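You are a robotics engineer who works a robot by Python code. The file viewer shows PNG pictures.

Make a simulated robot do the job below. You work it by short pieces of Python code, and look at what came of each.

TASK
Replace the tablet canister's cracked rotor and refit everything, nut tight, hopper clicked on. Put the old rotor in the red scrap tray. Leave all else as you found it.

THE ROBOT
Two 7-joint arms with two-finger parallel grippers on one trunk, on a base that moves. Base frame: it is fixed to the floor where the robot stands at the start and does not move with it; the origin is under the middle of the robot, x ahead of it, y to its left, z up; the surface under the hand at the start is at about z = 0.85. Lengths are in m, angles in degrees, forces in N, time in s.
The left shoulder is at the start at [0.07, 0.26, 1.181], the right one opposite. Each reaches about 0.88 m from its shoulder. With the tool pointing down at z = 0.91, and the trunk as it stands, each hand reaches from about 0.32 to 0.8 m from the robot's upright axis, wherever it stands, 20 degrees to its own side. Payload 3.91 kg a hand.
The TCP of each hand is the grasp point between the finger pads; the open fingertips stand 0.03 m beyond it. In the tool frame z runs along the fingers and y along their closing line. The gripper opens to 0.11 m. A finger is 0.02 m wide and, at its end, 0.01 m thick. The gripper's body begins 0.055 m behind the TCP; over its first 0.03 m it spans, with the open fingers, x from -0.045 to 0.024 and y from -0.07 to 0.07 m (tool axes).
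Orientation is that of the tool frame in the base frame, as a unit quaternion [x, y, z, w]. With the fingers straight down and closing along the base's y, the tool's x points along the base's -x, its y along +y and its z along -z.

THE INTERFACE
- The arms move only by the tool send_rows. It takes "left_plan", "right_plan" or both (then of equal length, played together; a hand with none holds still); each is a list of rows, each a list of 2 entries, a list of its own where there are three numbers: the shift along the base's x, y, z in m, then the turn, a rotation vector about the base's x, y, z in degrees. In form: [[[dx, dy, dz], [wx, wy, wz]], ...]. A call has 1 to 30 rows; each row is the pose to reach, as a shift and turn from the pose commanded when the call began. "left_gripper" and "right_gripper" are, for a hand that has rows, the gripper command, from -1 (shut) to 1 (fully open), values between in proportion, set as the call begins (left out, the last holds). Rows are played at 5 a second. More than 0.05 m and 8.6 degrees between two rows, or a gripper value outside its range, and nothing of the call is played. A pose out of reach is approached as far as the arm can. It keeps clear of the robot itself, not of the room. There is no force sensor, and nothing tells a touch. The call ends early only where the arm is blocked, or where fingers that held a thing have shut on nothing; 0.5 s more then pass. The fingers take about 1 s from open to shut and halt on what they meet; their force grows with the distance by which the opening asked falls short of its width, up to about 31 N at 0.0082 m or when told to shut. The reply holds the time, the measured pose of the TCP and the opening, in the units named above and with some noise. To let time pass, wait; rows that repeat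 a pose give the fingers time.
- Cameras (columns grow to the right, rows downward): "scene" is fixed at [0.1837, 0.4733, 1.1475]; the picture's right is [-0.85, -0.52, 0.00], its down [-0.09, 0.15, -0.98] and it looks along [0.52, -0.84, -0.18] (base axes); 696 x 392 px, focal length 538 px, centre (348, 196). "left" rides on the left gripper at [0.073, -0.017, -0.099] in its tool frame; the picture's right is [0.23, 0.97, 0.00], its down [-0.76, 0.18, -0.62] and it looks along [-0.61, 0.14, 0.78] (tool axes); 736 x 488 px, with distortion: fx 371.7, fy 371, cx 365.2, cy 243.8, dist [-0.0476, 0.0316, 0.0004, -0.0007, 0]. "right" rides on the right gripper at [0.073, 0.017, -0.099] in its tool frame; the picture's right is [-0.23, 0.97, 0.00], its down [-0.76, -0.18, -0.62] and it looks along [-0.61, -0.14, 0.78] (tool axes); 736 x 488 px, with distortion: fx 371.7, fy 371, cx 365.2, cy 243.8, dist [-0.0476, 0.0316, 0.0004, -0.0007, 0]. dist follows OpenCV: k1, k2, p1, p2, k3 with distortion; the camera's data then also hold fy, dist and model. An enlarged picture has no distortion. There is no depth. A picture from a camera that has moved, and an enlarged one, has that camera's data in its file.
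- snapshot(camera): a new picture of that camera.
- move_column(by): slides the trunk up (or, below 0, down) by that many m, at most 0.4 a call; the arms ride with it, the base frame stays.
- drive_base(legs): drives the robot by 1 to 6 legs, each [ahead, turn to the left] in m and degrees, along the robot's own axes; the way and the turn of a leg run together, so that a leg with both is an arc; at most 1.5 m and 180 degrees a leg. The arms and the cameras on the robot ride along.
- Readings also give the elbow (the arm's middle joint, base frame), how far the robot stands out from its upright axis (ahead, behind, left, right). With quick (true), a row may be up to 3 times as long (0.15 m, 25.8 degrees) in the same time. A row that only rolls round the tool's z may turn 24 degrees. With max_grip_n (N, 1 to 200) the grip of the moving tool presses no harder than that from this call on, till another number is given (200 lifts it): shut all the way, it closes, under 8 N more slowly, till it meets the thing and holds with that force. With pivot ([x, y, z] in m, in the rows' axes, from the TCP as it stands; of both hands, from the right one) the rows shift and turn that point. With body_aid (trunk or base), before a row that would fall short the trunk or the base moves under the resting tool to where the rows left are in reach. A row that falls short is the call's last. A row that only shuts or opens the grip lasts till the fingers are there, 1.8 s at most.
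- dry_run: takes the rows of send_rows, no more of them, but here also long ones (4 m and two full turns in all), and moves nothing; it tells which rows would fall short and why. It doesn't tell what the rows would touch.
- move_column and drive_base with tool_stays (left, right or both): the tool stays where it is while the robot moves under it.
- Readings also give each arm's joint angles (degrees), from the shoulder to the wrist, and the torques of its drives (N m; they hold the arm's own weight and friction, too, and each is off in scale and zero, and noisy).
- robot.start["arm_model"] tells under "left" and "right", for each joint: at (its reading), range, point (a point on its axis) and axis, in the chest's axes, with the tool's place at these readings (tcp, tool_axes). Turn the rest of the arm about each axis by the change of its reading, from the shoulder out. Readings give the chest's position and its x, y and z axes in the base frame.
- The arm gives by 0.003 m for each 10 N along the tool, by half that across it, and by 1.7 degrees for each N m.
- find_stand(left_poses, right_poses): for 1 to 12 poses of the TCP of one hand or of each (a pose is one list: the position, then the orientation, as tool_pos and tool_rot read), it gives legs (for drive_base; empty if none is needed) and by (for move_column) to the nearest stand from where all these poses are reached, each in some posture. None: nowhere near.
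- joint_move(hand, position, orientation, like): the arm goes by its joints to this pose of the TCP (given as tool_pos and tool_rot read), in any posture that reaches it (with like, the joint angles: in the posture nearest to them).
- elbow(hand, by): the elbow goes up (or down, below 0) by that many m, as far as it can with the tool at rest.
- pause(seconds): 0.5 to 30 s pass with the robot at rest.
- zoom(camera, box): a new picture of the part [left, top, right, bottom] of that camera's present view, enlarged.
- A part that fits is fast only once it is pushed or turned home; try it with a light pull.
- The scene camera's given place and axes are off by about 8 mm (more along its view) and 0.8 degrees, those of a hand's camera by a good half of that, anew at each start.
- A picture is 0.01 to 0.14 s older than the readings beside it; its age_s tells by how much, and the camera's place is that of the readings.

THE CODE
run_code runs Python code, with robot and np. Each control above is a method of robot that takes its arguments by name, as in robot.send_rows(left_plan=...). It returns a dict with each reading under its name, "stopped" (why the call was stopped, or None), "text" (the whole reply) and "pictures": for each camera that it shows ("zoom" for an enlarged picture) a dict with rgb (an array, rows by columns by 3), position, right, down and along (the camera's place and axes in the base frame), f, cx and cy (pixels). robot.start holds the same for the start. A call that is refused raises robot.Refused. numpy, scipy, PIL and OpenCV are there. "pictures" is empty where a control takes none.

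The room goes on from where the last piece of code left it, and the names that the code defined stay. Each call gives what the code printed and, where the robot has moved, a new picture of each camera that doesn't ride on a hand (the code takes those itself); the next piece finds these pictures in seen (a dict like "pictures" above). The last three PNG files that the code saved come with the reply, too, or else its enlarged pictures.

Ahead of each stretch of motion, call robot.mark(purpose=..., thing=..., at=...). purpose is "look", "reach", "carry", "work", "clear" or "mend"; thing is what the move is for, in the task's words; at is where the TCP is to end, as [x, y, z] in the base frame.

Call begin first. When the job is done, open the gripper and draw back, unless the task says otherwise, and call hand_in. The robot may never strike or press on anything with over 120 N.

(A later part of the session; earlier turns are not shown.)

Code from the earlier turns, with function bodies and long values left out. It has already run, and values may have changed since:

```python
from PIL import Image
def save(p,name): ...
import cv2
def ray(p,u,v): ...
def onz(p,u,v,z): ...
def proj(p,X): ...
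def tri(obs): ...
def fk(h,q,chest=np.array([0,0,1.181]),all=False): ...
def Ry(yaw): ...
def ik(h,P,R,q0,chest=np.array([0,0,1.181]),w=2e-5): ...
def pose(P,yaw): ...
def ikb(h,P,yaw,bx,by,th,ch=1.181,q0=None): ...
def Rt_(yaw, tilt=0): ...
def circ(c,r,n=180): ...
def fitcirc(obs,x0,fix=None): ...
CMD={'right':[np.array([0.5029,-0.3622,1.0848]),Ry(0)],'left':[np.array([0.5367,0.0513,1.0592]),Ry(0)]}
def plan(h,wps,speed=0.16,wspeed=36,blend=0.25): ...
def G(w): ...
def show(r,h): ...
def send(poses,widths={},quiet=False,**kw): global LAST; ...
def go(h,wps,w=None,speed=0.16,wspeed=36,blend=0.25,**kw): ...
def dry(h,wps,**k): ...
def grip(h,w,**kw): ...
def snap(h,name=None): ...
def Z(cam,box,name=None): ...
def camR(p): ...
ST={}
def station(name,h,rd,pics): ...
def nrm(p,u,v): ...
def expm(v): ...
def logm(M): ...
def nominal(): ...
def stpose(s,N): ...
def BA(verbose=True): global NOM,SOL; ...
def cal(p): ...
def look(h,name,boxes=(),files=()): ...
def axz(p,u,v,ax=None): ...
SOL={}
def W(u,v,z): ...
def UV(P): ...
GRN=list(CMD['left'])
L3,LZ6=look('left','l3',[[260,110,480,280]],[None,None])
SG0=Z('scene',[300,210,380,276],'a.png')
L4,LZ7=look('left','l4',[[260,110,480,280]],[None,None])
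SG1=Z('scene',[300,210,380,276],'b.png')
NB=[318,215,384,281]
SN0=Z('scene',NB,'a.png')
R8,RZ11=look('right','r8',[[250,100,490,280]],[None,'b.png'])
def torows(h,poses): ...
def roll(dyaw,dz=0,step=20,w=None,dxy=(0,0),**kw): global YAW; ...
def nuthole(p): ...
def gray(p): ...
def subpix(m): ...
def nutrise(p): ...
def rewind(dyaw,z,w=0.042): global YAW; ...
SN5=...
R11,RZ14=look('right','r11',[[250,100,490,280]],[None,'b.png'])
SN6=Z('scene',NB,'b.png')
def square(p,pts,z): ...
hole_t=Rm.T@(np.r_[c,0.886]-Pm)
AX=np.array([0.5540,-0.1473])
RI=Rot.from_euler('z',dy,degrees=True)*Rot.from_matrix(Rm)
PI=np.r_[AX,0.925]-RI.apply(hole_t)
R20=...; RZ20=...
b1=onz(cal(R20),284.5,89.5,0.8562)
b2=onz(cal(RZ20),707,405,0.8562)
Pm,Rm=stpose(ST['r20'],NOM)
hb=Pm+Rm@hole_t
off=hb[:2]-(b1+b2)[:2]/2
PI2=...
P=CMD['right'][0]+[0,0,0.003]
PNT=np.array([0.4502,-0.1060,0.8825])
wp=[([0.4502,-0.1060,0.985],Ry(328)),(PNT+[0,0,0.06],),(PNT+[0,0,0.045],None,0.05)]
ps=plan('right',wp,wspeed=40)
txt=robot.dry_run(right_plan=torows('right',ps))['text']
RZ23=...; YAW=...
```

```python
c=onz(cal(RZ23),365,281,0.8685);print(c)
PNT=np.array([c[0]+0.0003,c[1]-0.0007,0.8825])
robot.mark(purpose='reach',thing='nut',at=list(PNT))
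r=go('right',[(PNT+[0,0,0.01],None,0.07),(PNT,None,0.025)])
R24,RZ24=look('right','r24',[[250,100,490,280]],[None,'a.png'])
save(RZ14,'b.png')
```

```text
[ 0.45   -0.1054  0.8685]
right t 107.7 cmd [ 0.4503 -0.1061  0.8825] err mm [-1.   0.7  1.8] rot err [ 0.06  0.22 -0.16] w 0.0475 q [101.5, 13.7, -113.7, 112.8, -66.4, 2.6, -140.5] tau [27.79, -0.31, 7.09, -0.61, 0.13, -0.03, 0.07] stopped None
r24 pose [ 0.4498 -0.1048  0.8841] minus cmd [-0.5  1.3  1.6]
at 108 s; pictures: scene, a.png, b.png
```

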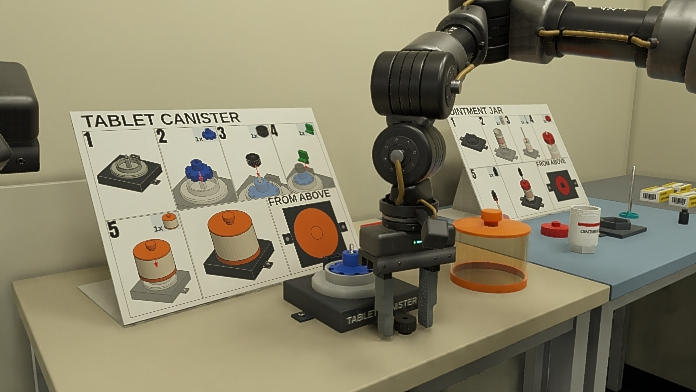

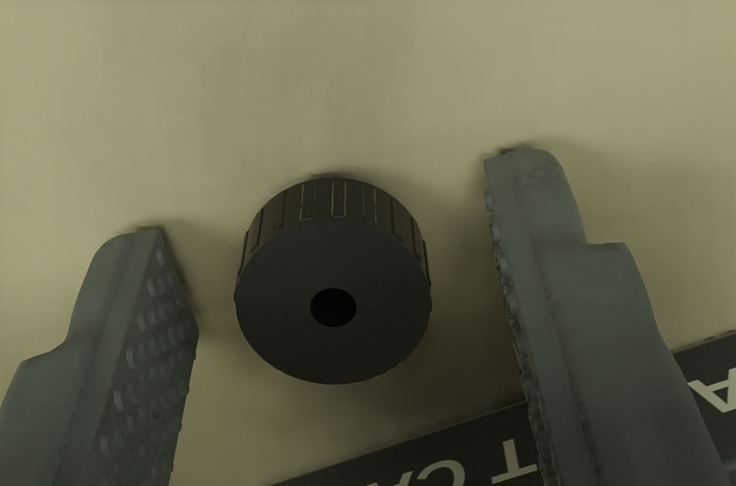

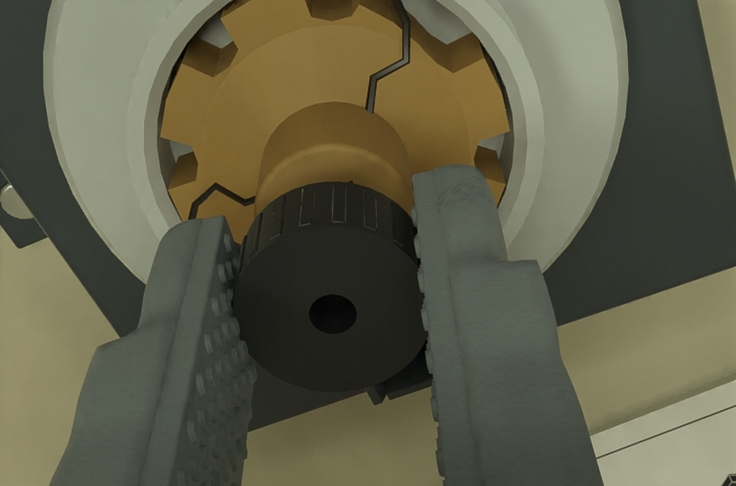

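```python
r=grip('right',0)
R25,RZ25=look('right','r25',[[250,100,490,280]],[None,None])
PS=np.array([AX[0]-0.0005,AX[1]-0.0004,0.9745])
robot.mark(purpose='carry',thing='nut',at=[PS[0],PS[1],0.963])
r=go('right',[(PNT+[0,0,0.02],None,0.08),(PNT+[0.005,0,0.105],),(PS+[0,0,0.03],),(PS,None,0.04)])
R26,RZ26,RZ27=look('right','r26',[[250,100,490,280],[150,0,560,300]],[None,'a.png','b.png'])
SJ0=Z('scene',NB,'c.png');print(nutrise(SJ0))
```

```text
right t 108.4 cmd [ 0.4503 -0.1061  0.8825] err mm [-0.5  0.8  1.6] rot err [-0.05  0.25 -0.05] w 0.0268 q [101.5, 13.6, -113.7, 112.7, -66.4, 2.6, -140.7] tau [27.84, 0.06, 7.13, -0.32, 0.1, 0.04, 0.14] stopped None
r25 pose [ 0.4503 -0.1047  0.884 ] minus cmd [-0.   1.4  1.5]
right t 111.4 cmd [ 0.5535 -0.1477  0.9745] err mm [ 0.2 -0.3  0.9] rot err [-0.05  0.25 -0.05] w 0.0267 q [112.9, 15.4, -118.6, 93.2, -66.7, 21.0, -161.4] tau [30.72, 0.52, 6.91, -2.6, 0.12, -0.05, 0.16] stopped None
r26 pose [ 0.5542 -0.1477  0.9752] minus cmd [0.7 0.  0.7]
(-0.67, 14.65, 0.98)
at 111 s; pictures: scene, a.png, b.png, c.png
```

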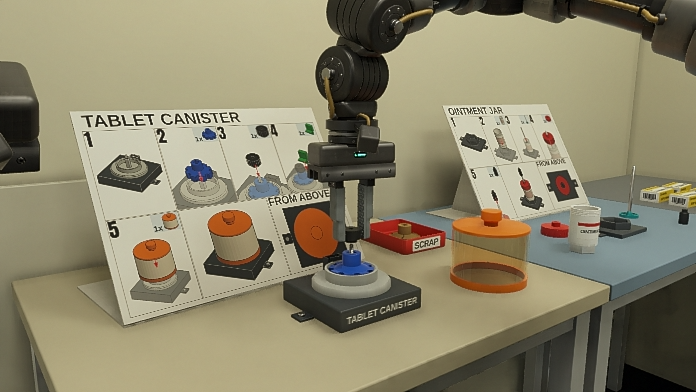

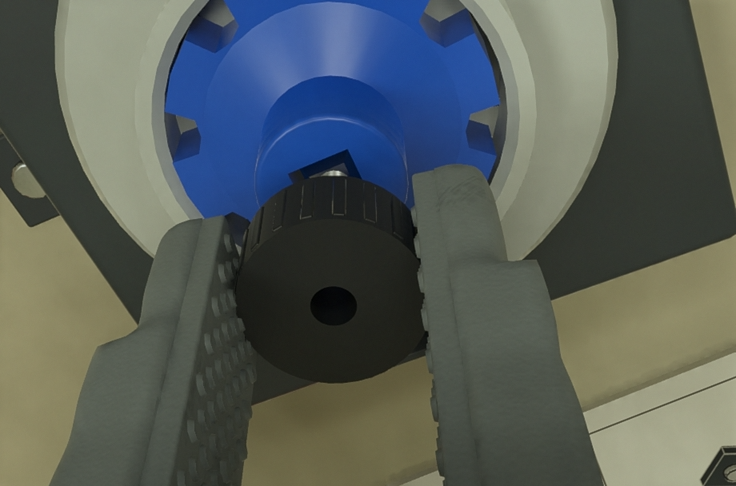

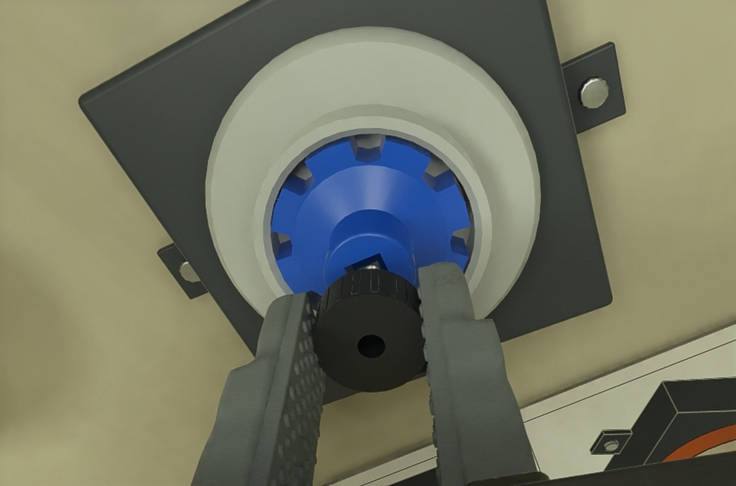

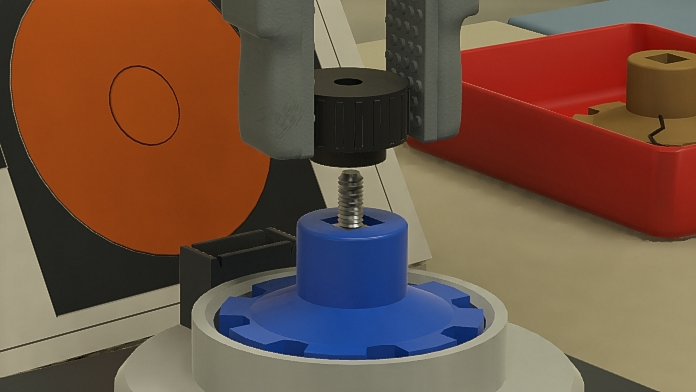

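```python
print(tri([(cal(SJ0),348,81.5),(cal(RZ26),333.5,305.5)]))
print(tri([(cal(SN5),350.2,113.5),(cal(RZ14),333,314)]))
print(tri([(cal(SN0),351,145),(cal(RZ11),332,314)]))
print('boltL',onz(cal(RZ27),594,94,0.8564),SOL['pboltL'])
ringpts=[(255,205),(275,160),(320,124),(370,114),(425,126),(470,165),(492,220)]
print(fitcirc([(cal(RZ27),ringpts)],[0.554,-0.147,0.903,0.037],{2:0.903}))
seat26=[(55,30),(65,120),(100,200),(150,258),(615,30),(610,110),(580,190),(540,240)]
seat14=[(43,55),(55,150),(90,225),(140,282),(628,55),(620,140),(590,215),(545,270)]
seat11=[(31,80),(42,170),(80,250),(135,305),(638,80),(630,165),(598,240),(548,298)]
for p,s in ((RZ26,seat26),(RZ14,seat14),(RZ11,seat11)): print(fitcirc([(cal(p),s)],[0.554,-0.147,0.886,0.055],{2:0.886}))
```

```text
(array([ 0.5551, -0.1481,  0.9585]), [0.0002, 0.0002])
(array([ 0.5541, -0.1471,  0.9513]), [0.0, 0.0])
(array([ 0.5543, -0.1475,  0.9438]), [0.0002, 0.0002])
boltL [ 0.5835 -0.0715  0.8564] [ 0.5841 -0.071   0.8564]
(array([ 0.5533, -0.1473,  0.903 ,  0.0369]), np.float64(0.00012989876387242854))
(array([ 0.5537, -0.148 ,  0.886 ,  0.0551]), np.float64(0.00017640540404553176))
(array([ 0.5541, -0.1473,  0.886 ,  0.055 ]), np.float64(0.0001233507025100943))
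(array([ 0.5557, -0.1478,  0.886 ,  0.0554]), np.float64(0.00023369404098636643))
at 111 s; pictures: none, as the robot has not moved
```

```python
PS2=PS+[-0.0009,0.0002,0]
robot.mark(purpose='carry',thing='nut',at=list(PS2+[0,0,-0.0122]))
r=go('right',[(PS2+[0,0,-0.001],None,0.005),(PS2+[0,0,-0.0122],None,0.012)])
R27,RZ28=look('right','r27',[[250,100,490,280]],[None,'a.png'])
SJ1=Z('scene',NB,'c.png');print(nutrise(SJ1))
```

```text
right t 113.2 cmd [ 0.5526 -0.1475  0.9623] err mm [-1.   0.1  2.2] rot err [ 0.03  0.11 -0.05] w 0.0268 q [111.8, 15.4, -118.8, 93.6, -66.0, 19.7, -160.9] tau [26.44, -0.8, 5.35, -1.59, -0.19, 0.41, 0.11] stopped None
r27 pose [ 0.552  -0.1462  0.9641] minus cmd [-0.6  1.3  1.8]
(0.01, 3.87, 0.98)
at 113 s; pictures: scene, a.png, c.png
```

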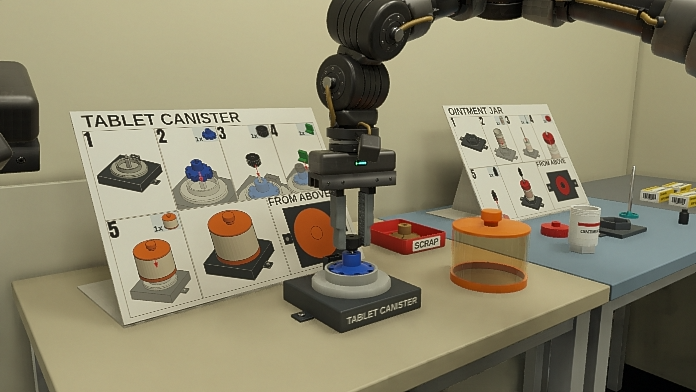

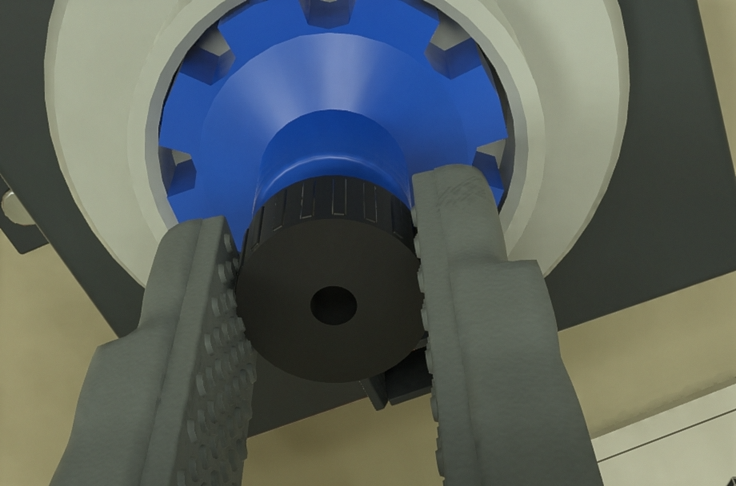

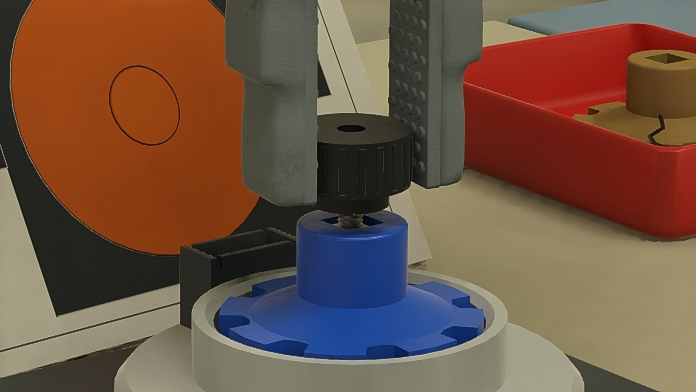

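```python
robot.mark(purpose='work',thing='nut',at=[0.5533,-0.148,0.9614])
r=roll(-322,-0.0009,step=18,dxy=(0.0007,-0.0004)); TIN=322
R28,RZ29=look('right','r28',[[250,100,490,280]],[None,'a.png'])
Z('scene',NB,'b.png')
rewind(322,0.9605)
SJ2=Z('scene',NB,'c.png');print(nutrise(SJ2))
```

```text
right t 117.3 cmd [ 0.5533 -0.1479  0.9614] err mm [-0.3  0.5  2.1] rot err [-0.23  0.1  -0.16] w 0.0267 q [108.9, 16.5, -113.5, 92.6, -71.4, 17.4, 159.2] tau [27.98, -0.41, 6.01, -1.43, 0.12, -0.1, 0.21] stopped None
r28 pose [ 0.5528 -0.1474  0.9638] minus cmd [-0.5  0.5  2.4]
right t 121.4 cmd [ 0.5533 -0.1479  0.9605] err mm [ 0.7 -0.1  0.8] rot err [-0.03 -0.11  0.06] w 0.0417 q [118.4, 11.5, -132.3, 96.1, -51.4, 24.0, -155.7] tau [29.52, -0.14, 5.31, -3.56, 0.03, 0.07, 0.07] stopped None
(0.01, 3.01, 1.0)
at 121 s; pictures: scene, a.png, b.png, c.png
```

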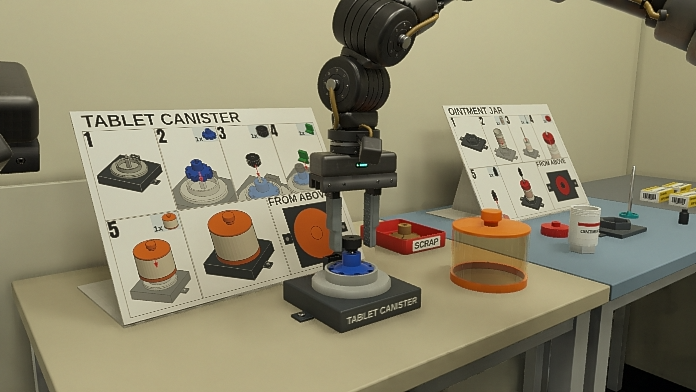

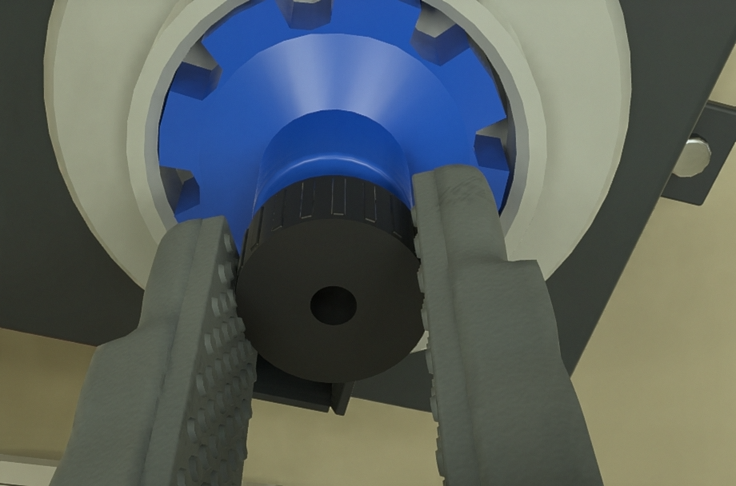

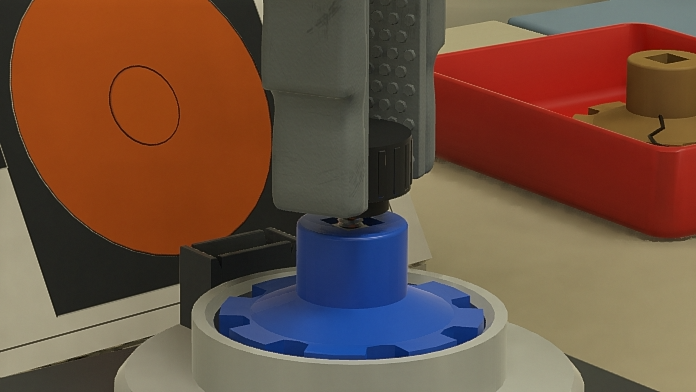

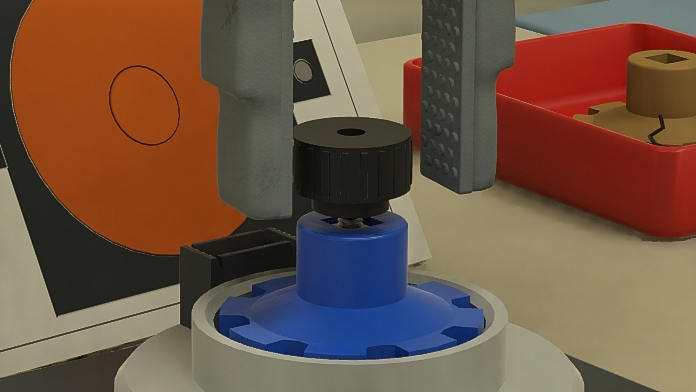

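```python
for k in range(3):
    z=CMD['right'][0][2]
    robot.mark(purpose='work',thing='nut',at=[0.5533,-0.148,z-0.001])
    grip('right',0,quiet=True)
    r=roll(-322,-0.0012,step=21.5); TIN+=322
    rewind(322 if k<2 else 290,z-0.0009)
    SJ3=Z('scene',NB,'c.png');m=nutrise(SJ3);print(m,TIN)
    if abs(m[1]-(3.87-TIN/360*0.97))>0.15: break
```

```text
right t 125.9 cmd [ 0.5533 -0.1479  0.9593] err mm [0.9 0.5 1.4] rot err [0.11 0.01 0.07] w 0.0266 q [108.8, 16.7, -113.8, 92.8, -70.7, 17.1, 159.3] tau [29.89, 0.57, 6.93, -0.99, -0.33, 0.27, 0.16] stopped None
right t 130.3 cmd [ 0.5533 -0.1479  0.9596] err mm [0.8 0.7 1.3] rot err [-0.27  0.32  0.31] w 0.0425 q [117.8, 11.4, -131.5, 95.3, -52.7, 24.1, -156.5] tau [29.93, 0.29, 5.82, -3.85, 0.01, 0.05, 0.17] stopped None
(-0.01, 2.15, 0.99) 644
right t 134.8 cmd [ 0.5533 -0.1479  0.9584] err mm [0.5 0.  1.2] rot err [-0.11 -0.01 -0.16] w 0.0264 q [107.9, 16.7, -112.5, 92.4, -72.3, 16.2, 159.0] tau [27.81, -0.7, 5.44, -1.03, -0.32, 0.42, 0.14] stopped None
right t 139.3 cmd [ 0.5533 -0.1479  0.9587] err mm [ 1.3 -1.4  1.3] rot err [ 0.05 -0.25  0.31] w 0.0423 q [117.3, 12.1, -130.6, 95.7, -53.4, 23.1, -156.6] tau [30.2, 0.78, 5.84, -3.27, 0.15, -0.04, 0.09] stopped None
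(-0.03, 1.29, 0.98) 966
right t 143.6 cmd [ 0.5533 -0.1479  0.9575] err mm [1.4 0.6 1.7] rot err [ 0.13 -0.22 -0.16] w 0.0264 q [108.3, 16.8, -113.2, 92.6, -71.3, 16.5, 159.3] tau [28.18, -0.26, 6.49, -1.35, -0.29, 0.4, 0.16] stopped None
right t 147.7 cmd [ 0.5533 -0.1479  0.9578] err mm [-0.6  0.6  0.9] rot err [0.06 0.1  0.24] w 0.0417 q [115.5, 13.2, -127.1, 95.1, -57.2, 22.1, -126.1] tau [31.34, -0.02, 6.1, -3.24, 0.01, -0.06, 0.1] stopped None
(-0.03, 0.41, 0.99) 1288
at 148 s; pictures: scene, c.png
```

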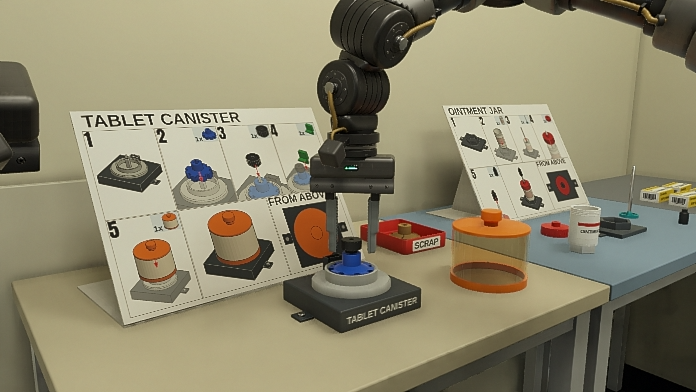

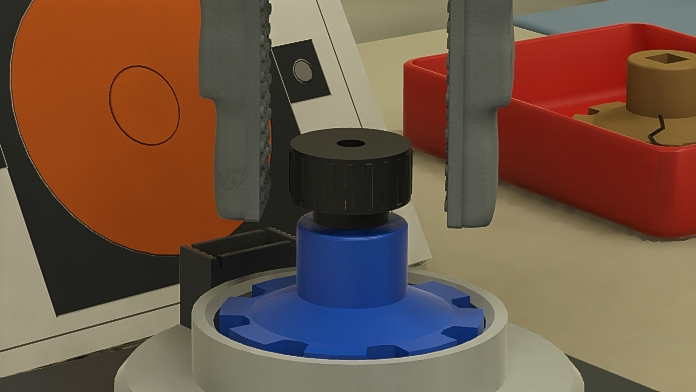

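```python
robot.mark(purpose='work',thing='nut',at=[0.5533,-0.148,0.9572])
grip('right',0)
R29,RZ30=look('right','r29',[[300,160,420,250]],[None,'a.png'])
P=CMD['right'][0]
angs=[20,40,60,80,100,118,132,142,148,152]
r=send({'right':[(P+[0,0,-0.0006*a/152],Ry(YAW-a)) for a in angs]}); YAW-=152; TIN+=152
R30,RZ31=look('right','r30',[[300,160,420,250]],[None,'b.png'])
SJ4=Z('scene',NB,'c.png');print(nutrise(SJ4))
```

```text
right t 148.4 cmd [ 0.5533 -0.1479  0.9578] err mm [0.3 0.1 0.4] rot err [ 0.04 -0.16 -0.17] w 0.027 q [115.4, 13.2, -127.0, 95.0, -57.2, 22.0, -125.7] tau [29.27, 0.18, 5.92, -2.53, -0.12, 0.46, 0.11] stopped None
r29 pose [ 0.5529 -0.1469  0.9582] minus cmd [-0.4  1.   0.4]
right t 151.2 cmd [ 0.5533 -0.1479  0.9572] err mm [ 0.7 -0.4  0.7] rot err [-0.18  0.18  0.11] w 0.0263 q [108.0, 16.6, -113.1, 92.2, -71.7, 16.5, 20.7] tau [33.28, -0.4, 7.63, -2.74, -0.08, -0.07, 0.26] stopped None
r30 pose [ 0.5543 -0.1471  0.9576] minus cmd [1.  0.8 0.4]
(-0.02, 0.03, 0.99)
at 151 s; pictures: scene, a.png, b.png, c.png
```

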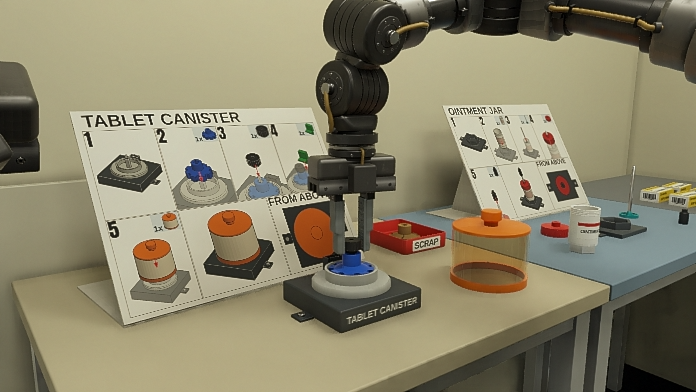

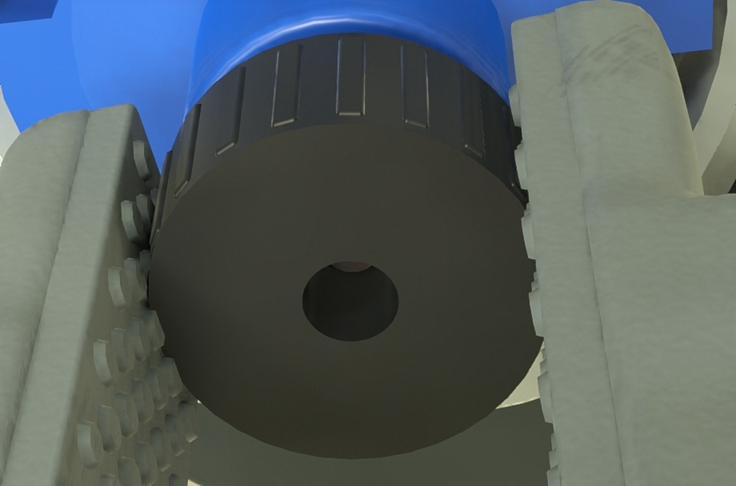

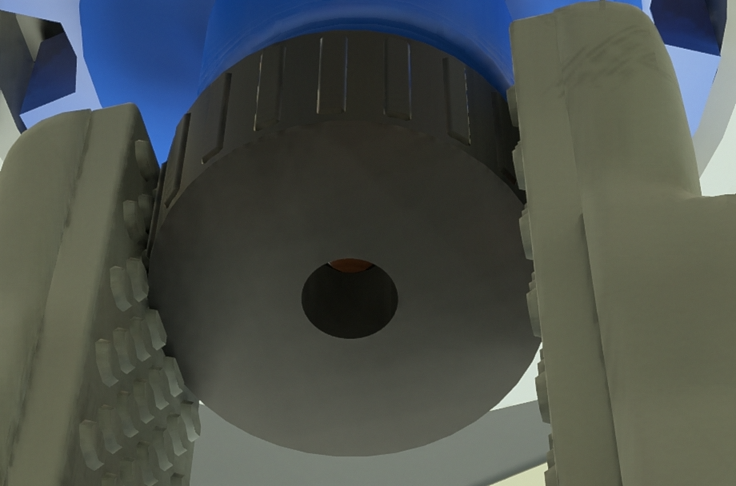

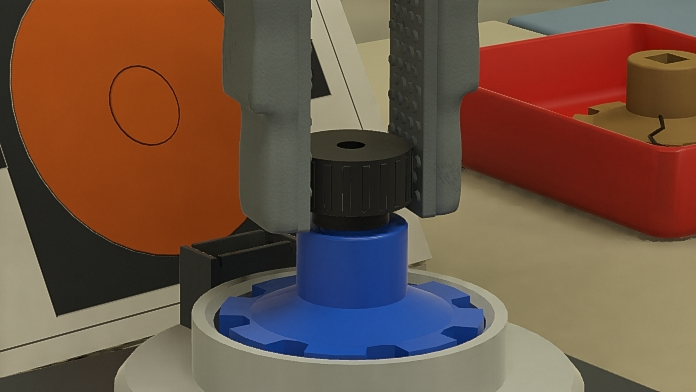

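```python
robot.mark(purpose='work',thing='nut',at=list(CMD['right'][0]))
r=roll(-12,0,step=4)
R31,RZ32=look('right','r31',[[300,160,420,250]],[None,'b.png'])
SJ5=Z('scene',NB,'c.png');print(nutrise(SJ5))
def crop(p): return cv2.resize(np.clip(p['rgb'][120:235,280:425].astype(float)*2.5,0,255).astype(np.uint8),None,fx=3,fy=3,interpolation=cv2.INTER_CUBIC)
Image.fromarray(np.vstack([crop(SN0),crop(SJ4),crop(SJ5)])).save('a.png')
```

```text
right t 152.2 cmd [ 0.5533 -0.1479  0.9572] err mm [ 0.7 -0.4  0.7] rot err [-0.21  0.09  0.61] w 0.0263 q [109.2, 16.1, -115.2, 92.6, -69.7, 17.6, 32.9] tau [33.78, 0.11, 9.14, -3.62, 0.26, -0.07, 0.61] stopped None
r31 pose [ 0.5549 -0.1474  0.9574] minus cmd [1.6 0.5 0.2]
(-0.04, 0.01, 1.0)
at 152 s; pictures: scene, b.png, c.png, a.png
```

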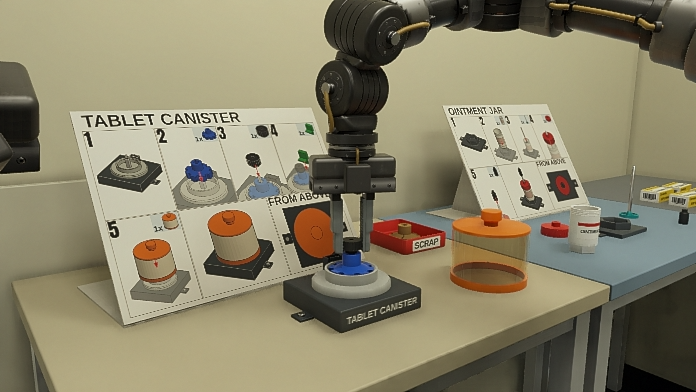

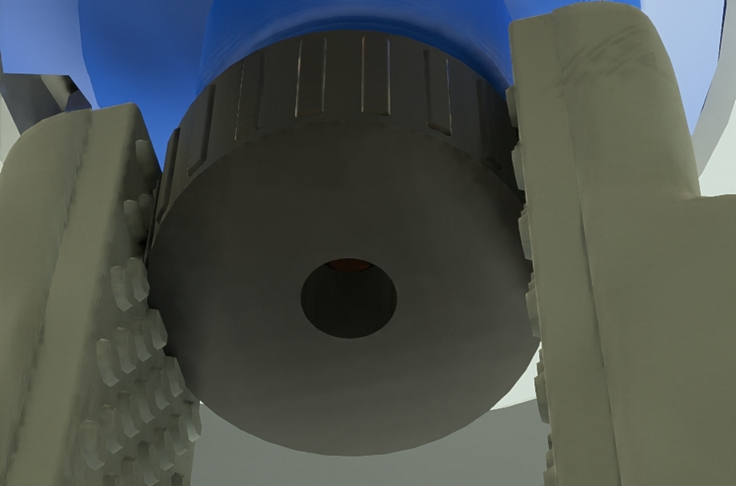

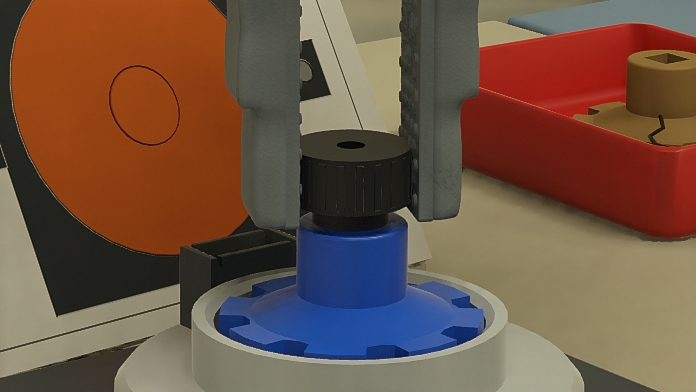

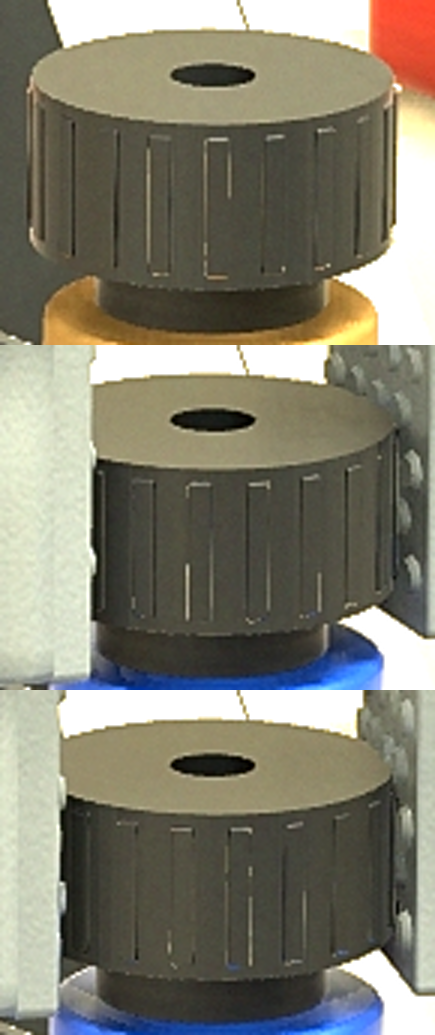

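```python
robot.mark(purpose='work',thing='nut',at=list(CMD['right'][0]))
r=roll(-14,0,step=3.5)
R32,RZ33=look('right','r32',[[300,160,420,250]],[None,'b.png'])
SJ6=Z('scene',NB,'c.png');print(nutrise(SJ6))
Image.fromarray(np.vstack([crop(SN0),crop(SJ5),crop(SJ6)])).save('a.png')
```

```text
right t 153.2 cmd [ 0.5533 -0.1479  0.9572] err mm [ 0.6 -0.2  1. ] rot err [0.02 0.26 0.66] w 0.0271 q [108.0, 16.5, -113.1, 92.1, -71.7, 16.8, 46.0] tau [32.94, 0.84, 8.36, -2.79, 0.16, -0.25, 0.54] stopped None
r32 pose [ 0.5547 -0.1474  0.958 ] minus cmd [1.4 0.5 0.8]
(-0.06, 0.01, 1.0)
at 153 s; pictures: scene, b.png, c.png, a.png
```

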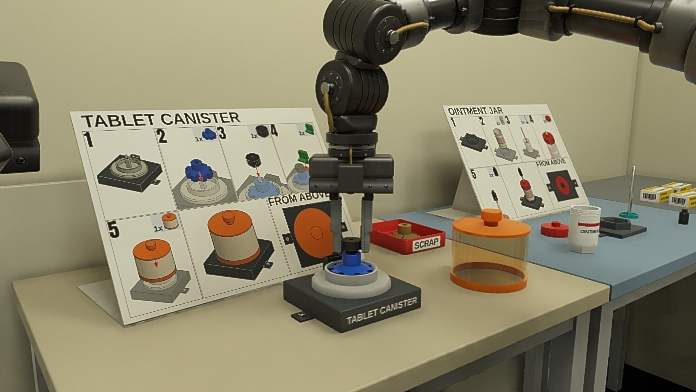

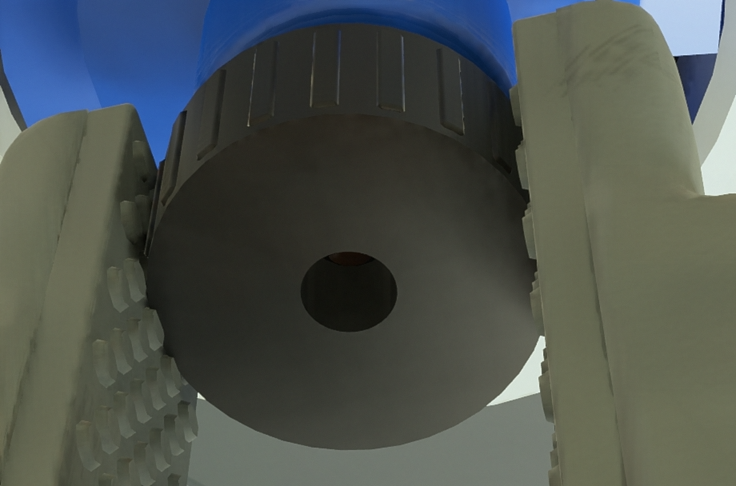

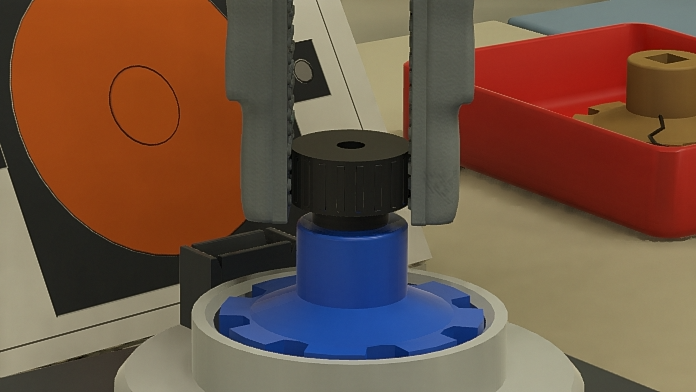

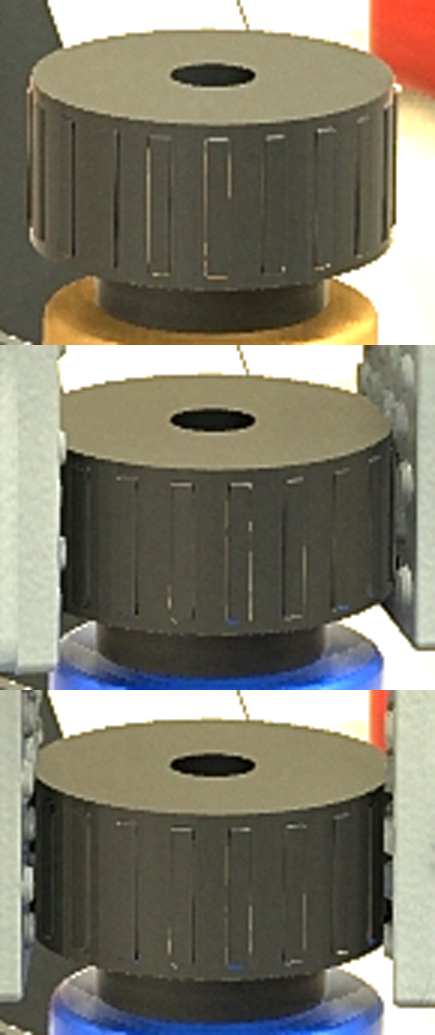

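```python
robot.mark(purpose='clear',thing='nut',at=[0.5533,-0.148,1.0])
r=send({'right':[tuple(CMD['right'])]*3+plan('right',[([0.5533,-0.148,1.0],None,0.1)])},{'right':0.054})
pr=plan('right',[([0.54,-0.17,1.035],Ry(105)),([0.42,-0.35,1.04],Ry(25))],wspeed=40)
pl=[tuple(CMD['left'])]*2+plan('left',[(GRN[0]+[0,0,0.085],None,0.2),(GRN[0]+[0,0,0.036],None,0.08),(GRN[0]+[0,0,0.024],None,0.025)])
n=max(len(pl),len(pr)); pl+=pl[-1:]*(n-len(pl)); pr+=pr[-1:]*(n-len(pr))
txt=robot.dry_run(left_plan=torows('left',pl),right_plan=torows('right',pr))['text'];print(n,txt)
if 'every row' in txt:
    robot.mark(purpose='carry',thing='green piece over the rotor',at=list(GRN[0]))
    r=send({'left':pl,'right':pr})
    L5,LZ8=look('left','l5',[[260,110,480,280]],[None,None]); print(UV(stpose(ST['l5'],NOM)[0]),UV(stpose(ST['l4'],NOM)[0]),UV(stpose(ST['l3'],NOM)[0]))
    SG2=Z('scene',[300,210,380,276])
    Image.fromarray(np.vstack([SG1['rgb'],SG2['rgb']])).save('b.png')
    Image.fromarray(np.vstack([LZ7['rgb'],LZ8['rgb']])).save('c.png')
```

```text
right t 156.2 cmd [ 0.5533 -0.148   1.    ] err mm [1.7 0.2 1.9] rot err [-0.08  0.31 -0.01] w 0.0539 q [114.4, 15.9, -115.6, 92.4, -70.6, 22.8, 47.1] tau [30.42, 0.63, 6.81, -3.11, 0.08, -0.03, 0.09] stopped None
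22 every row is in reach
left t 160.8 cmd [ 0.5839 -0.1598  0.966 ] err mm [2.1 0.  1.5] rot err [0.22 0.13 0.32] w 0.0248 q [100.4, -18.0, -102.3, 67.1, -66.7, -12.0, 154.5] tau [25.76, 4.89, 4.05, -3.34, 0.48, -0.66, 0.2] stopped None
right t 160.8 cmd [ 0.42 -0.35  1.04] err mm [0.9 0.1 0. ] rot err [-0.09 -0.14  0.18] w 0.0539 q [133.1, 50.4, -124.3, 126.6, -75.0, 21.2, 135.7] tau [20.08, -8.91, 6.73, -2.73, 0.04, -0.01, 0.14] stopped None
l5 pose [ 0.5856 -0.1594  0.9667] minus cmd [1.7 0.4 0.7]
[0.0339 0.0003 0.9667] [0.0332 0.0003 0.9657] [ 0.0327 -0.0001  0.9413]
at 161 s; pictures: scene, b.png, c.png
```

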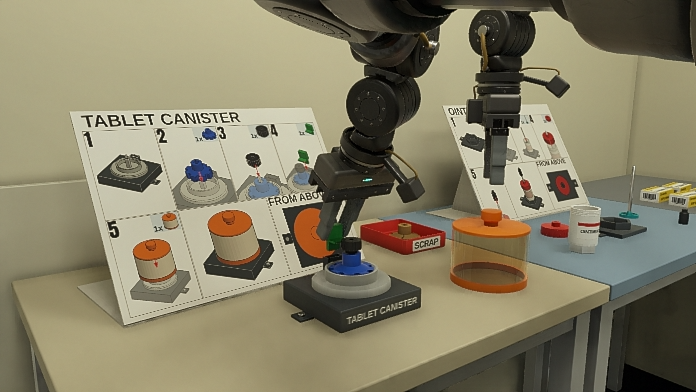

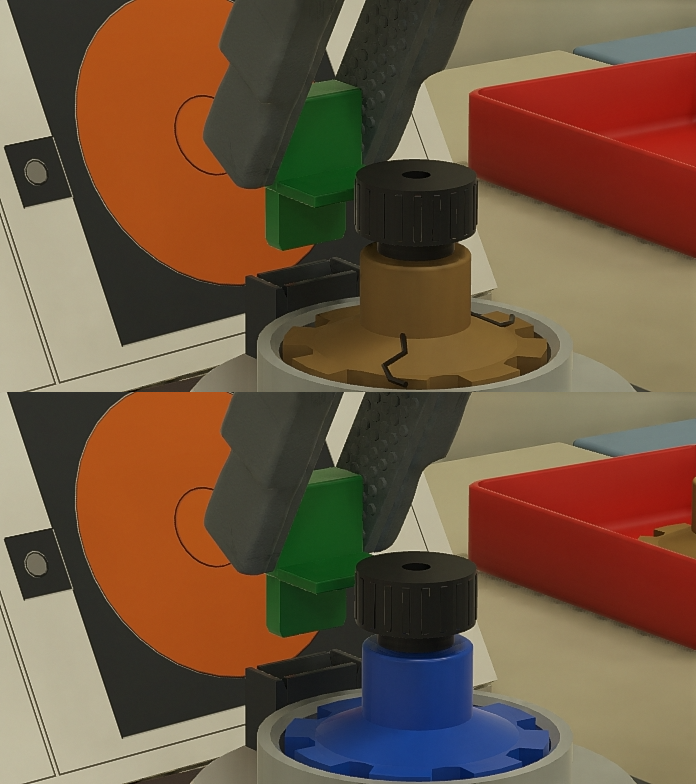

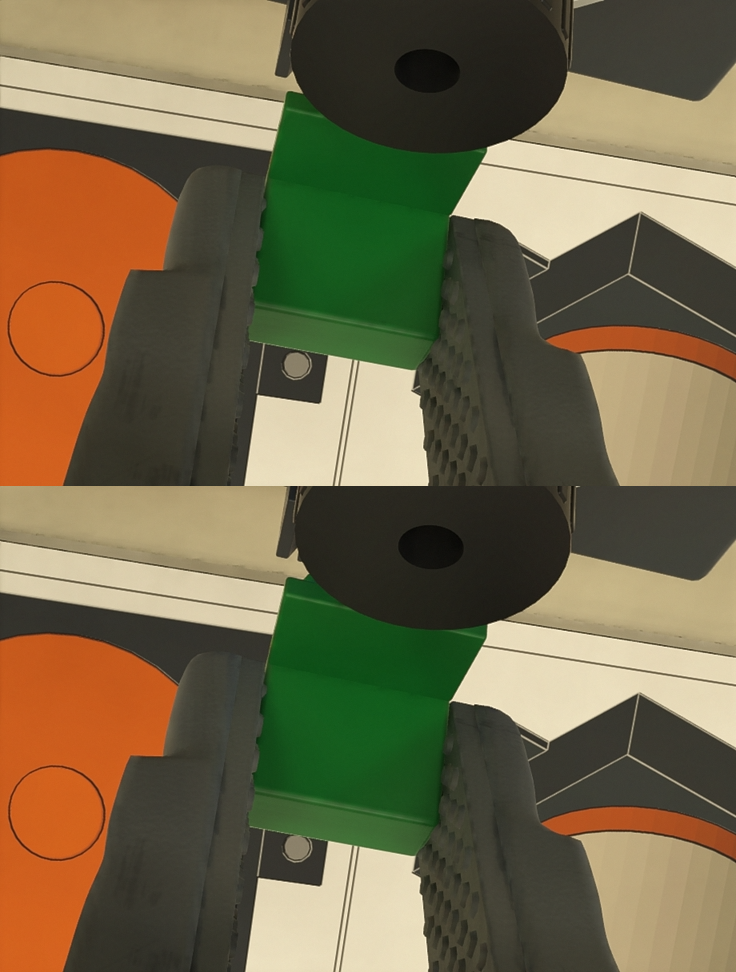

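```python
robot.mark(purpose='work',thing='green piece over the rotor',at=list(GRN[0]))
r=go('left',[(GRN[0]+[-0.0003,0.0002,0.012],None,0.015),(GRN[0]+[-0.0003,0.0002,-0.0035],None,0.015)])
L6,LZ9=look('left','l6',[[260,110,480,280]],[None,None]); print(UV(stpose(ST['l6'],NOM)[0]))
SG3=Z('scene',[300,210,380,276])
Image.fromarray(np.vstack([SG0['rgb'],SG3['rgb']])).save('b.png')
Image.fromarray(np.vstack([LZ6['rgb'],LZ9['rgb']])).save('c.png')
```

```text
left t 163.3 cmd [ 0.5836 -0.1596  0.9385] err mm [-0.   0.1  4.2] rot err [-0.12 -0.43  0.24] w 0.0248 q [96.1, -17.7, -101.1, 66.5, -66.7, -16.5, 152.5] tau [20.53, 0.37, 3.25, -1.23, 0.13, 0.85, 0.18] stopped None
l6 pose [ 0.5837 -0.159   0.9423] minus cmd [0.1 0.6 3.8]
[ 0.0319 -0.      0.9423]
at 163 s; pictures: scene, b.png, c.png
```

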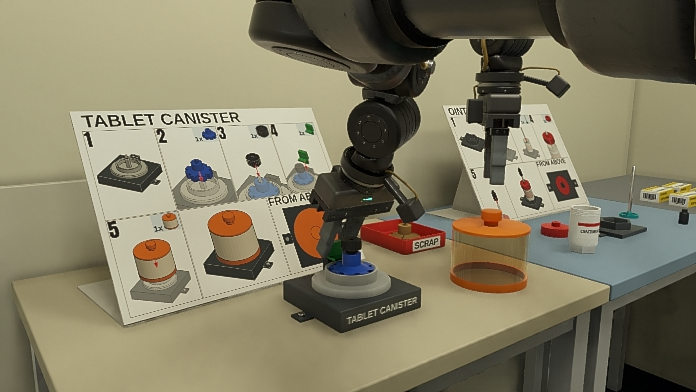

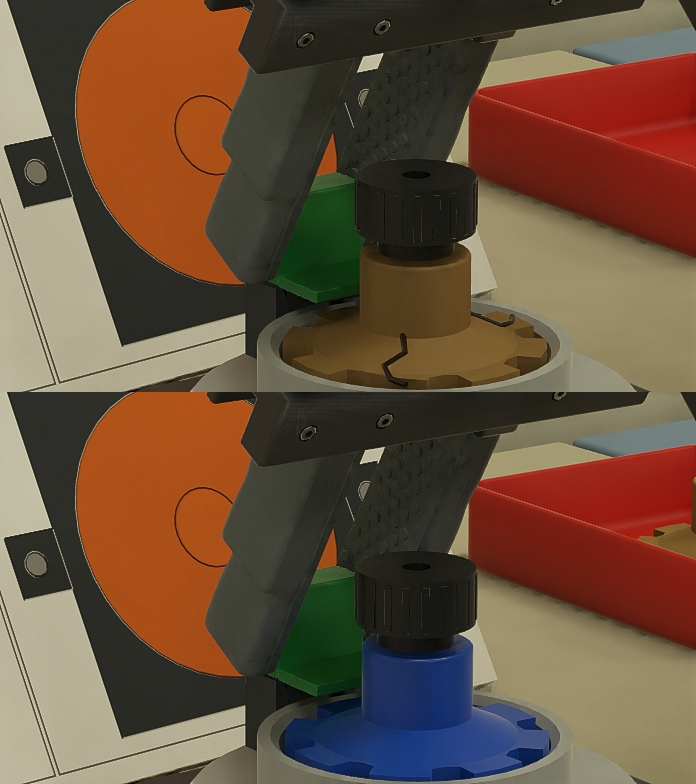

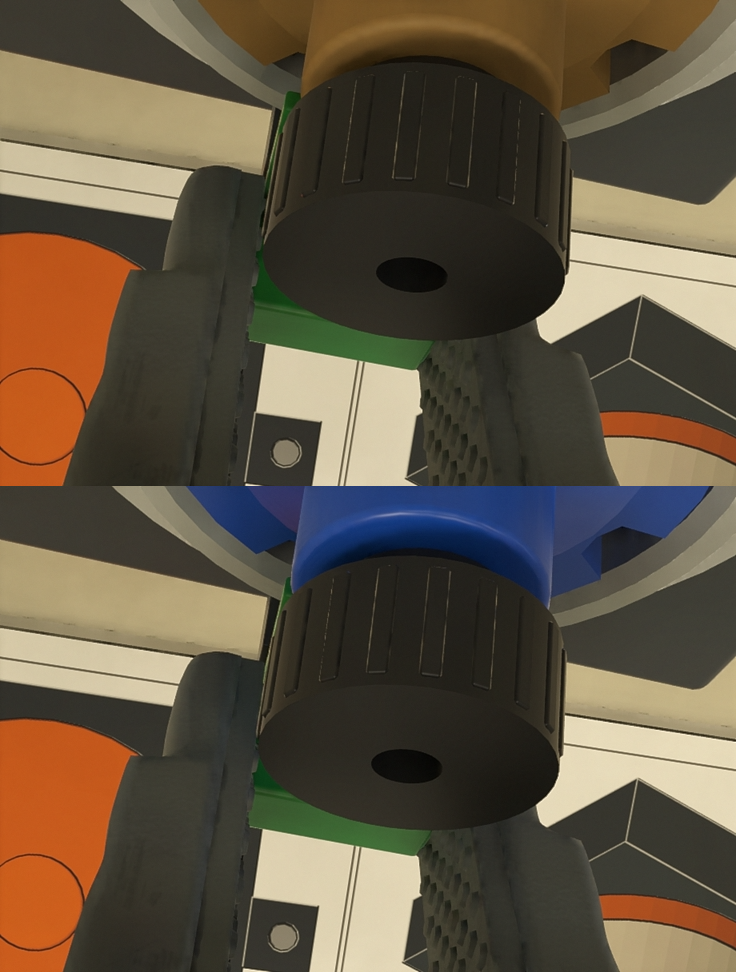

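```python
robot.mark(purpose='work',thing='green piece over the rotor',at=list(GRN[0]+[0,0,0.0012]))
r=go('left',[(GRN[0]+[0,0,0.0012],None,0.01)])
SG4=Z('scene',[300,210,380,276])
def shift(a,b,box,m=25):
    x0,y0,x1,y1=box
    x,y,mx=subpix(cv2.matchTemplate(gray(b)[y0-m:y1+m,x0-m:x1+m],gray(a)[y0:y1,x0:x1],cv2.TM_CCOEFF_NORMED)); s=0.76/a['f']*1000
    return round(float(x-m)*s,2),round(float(m-y)*s,2),round(mx,2)
def gmask(p):
    a=p['rgb'].astype(np.float32); return {'rgb':np.repeat(np.clip(a[...,1]-np.maximum(a[...,0],a[...,2]),0,20)[...,None],3,2),'f':p['f']}
for p in (SG3,SG4): print(shift(gmask(SG0),gmask(p),(285,270,355,312)))
Image.fromarray(np.vstack([SG0['rgb'],SG4['rgb']])).save('b.png')
```

```text
left t 164.4 cmd [ 0.5839 -0.1598  0.9432] err mm [-0.1  0.3  0. ] rot err [0.11 0.01 0.16] w 0.0248 q [96.3, -17.6, -101.0, 66.5, -67.0, -16.2, 152.4] tau [26.24, 3.06, 4.13, -2.47, 0.28, -0.32, 0.18] stopped None
(-0.17, -0.31, 1.0)
(-0.08, 0.06, 1.0)
at 164 s; pictures: scene, b.png
```

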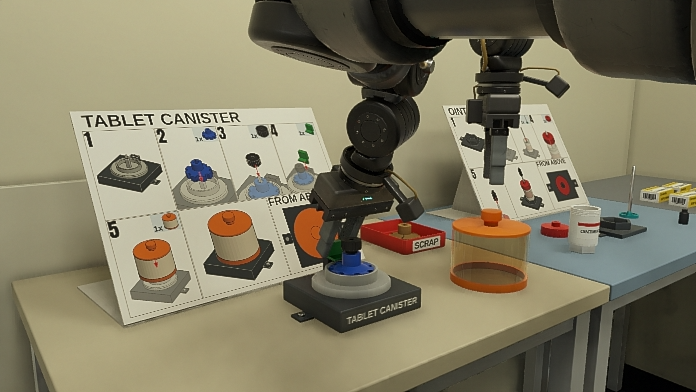

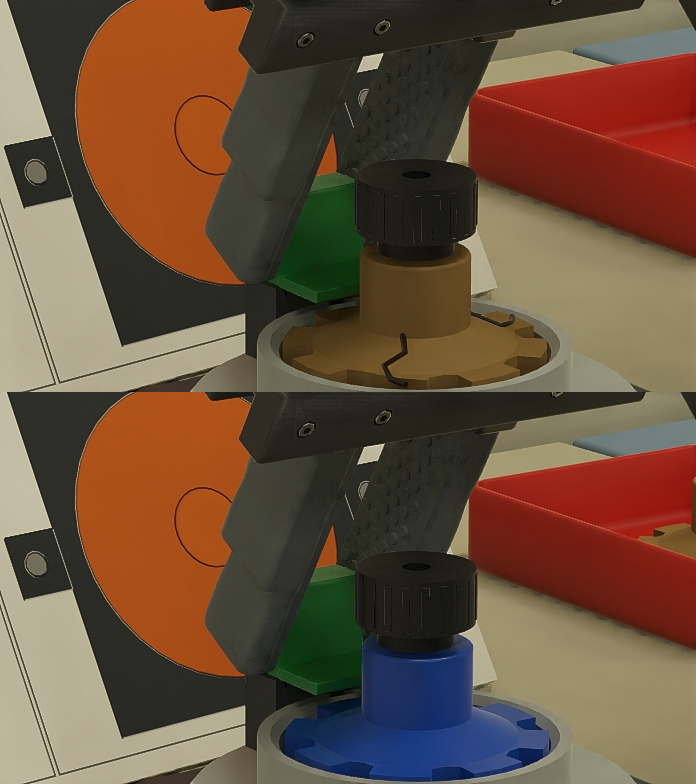

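```python
robot.mark(purpose='work',thing='green piece over the rotor',at=list(GRN[0]+[0,0,0.0022]))
r=go('left',[(GRN[0]+[0,0,0.0022],None,0.01)])
SG5=Z('scene',[300,210,380,276],'b.png')
print(shift(gmask(SG0),gmask(SG5),(285,270,355,312)))
```

```text
left t 165.2 cmd [ 0.5839 -0.1598  0.9442] err mm [ 0.2 -0.2 -0.2] rot err [0.25 0.13 0.21] w 0.0248 q [96.4, -17.8, -100.9, 66.2, -67.1, -16.0, 152.2] tau [26.95, 2.17, 4.42, -2.62, 0.34, -0.44, 0.23] stopped None
(-0.25, 1.32, 0.99)
at 165 s; pictures: scene, b.png
```

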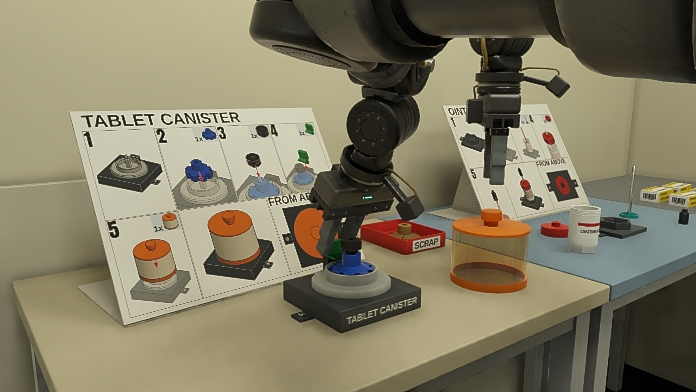

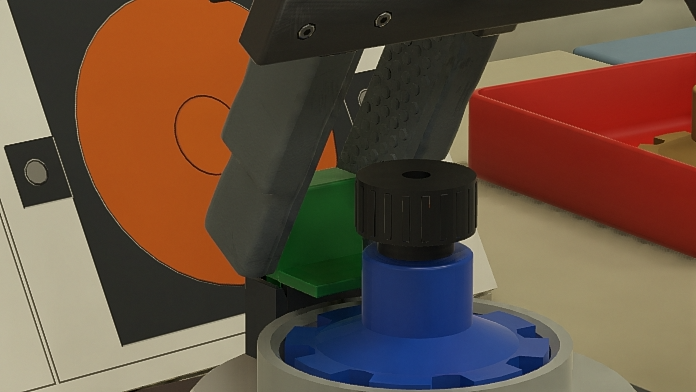

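```python
robot.mark(purpose='work',thing='green piece over the rotor',at=list(GRN[0]))
r=go('left',[(GRN[0]+[0,0,0.019],None,0.03)])
r=go('left',[(GRN[0]+[-0.0002,0.0002,0.010],None,0.015),(GRN[0]+[0,0.0002,-0.0055],None,0.015)])
SG6=Z('scene',[300,210,380,276],'b.png')
print(shift(gmask(SG0),gmask(SG6),(285,270,355,312)))
```

```text
left t 166.7 cmd [ 0.5839 -0.1598  0.961 ] err mm [ 1.2 -0.2 -0.2] rot err [0.25 0.13 0.21] w 0.0248 q [97.9, -17.8, -99.5, 66.0, -68.5, -15.0, 152.2] tau [26.26, 2.81, 4.42, -2.47, 0.49, -0.57, 0.2] stopped None
left t 168.8 cmd [ 0.5839 -0.1596  0.9365] err mm [0.4 0.7 6.4] rot err [-0.24 -0.52  0.22] w 0.0248 q [95.7, -17.4, -100.5, 66.7, -67.0, -17.4, 152.2] tau [17.13, 1.4, 2.28, 0.22, -0.57, 1.49, 0.21] stopped None
(-0.11, -0.41, 1.0)
at 169 s; pictures: scene, b.png
```

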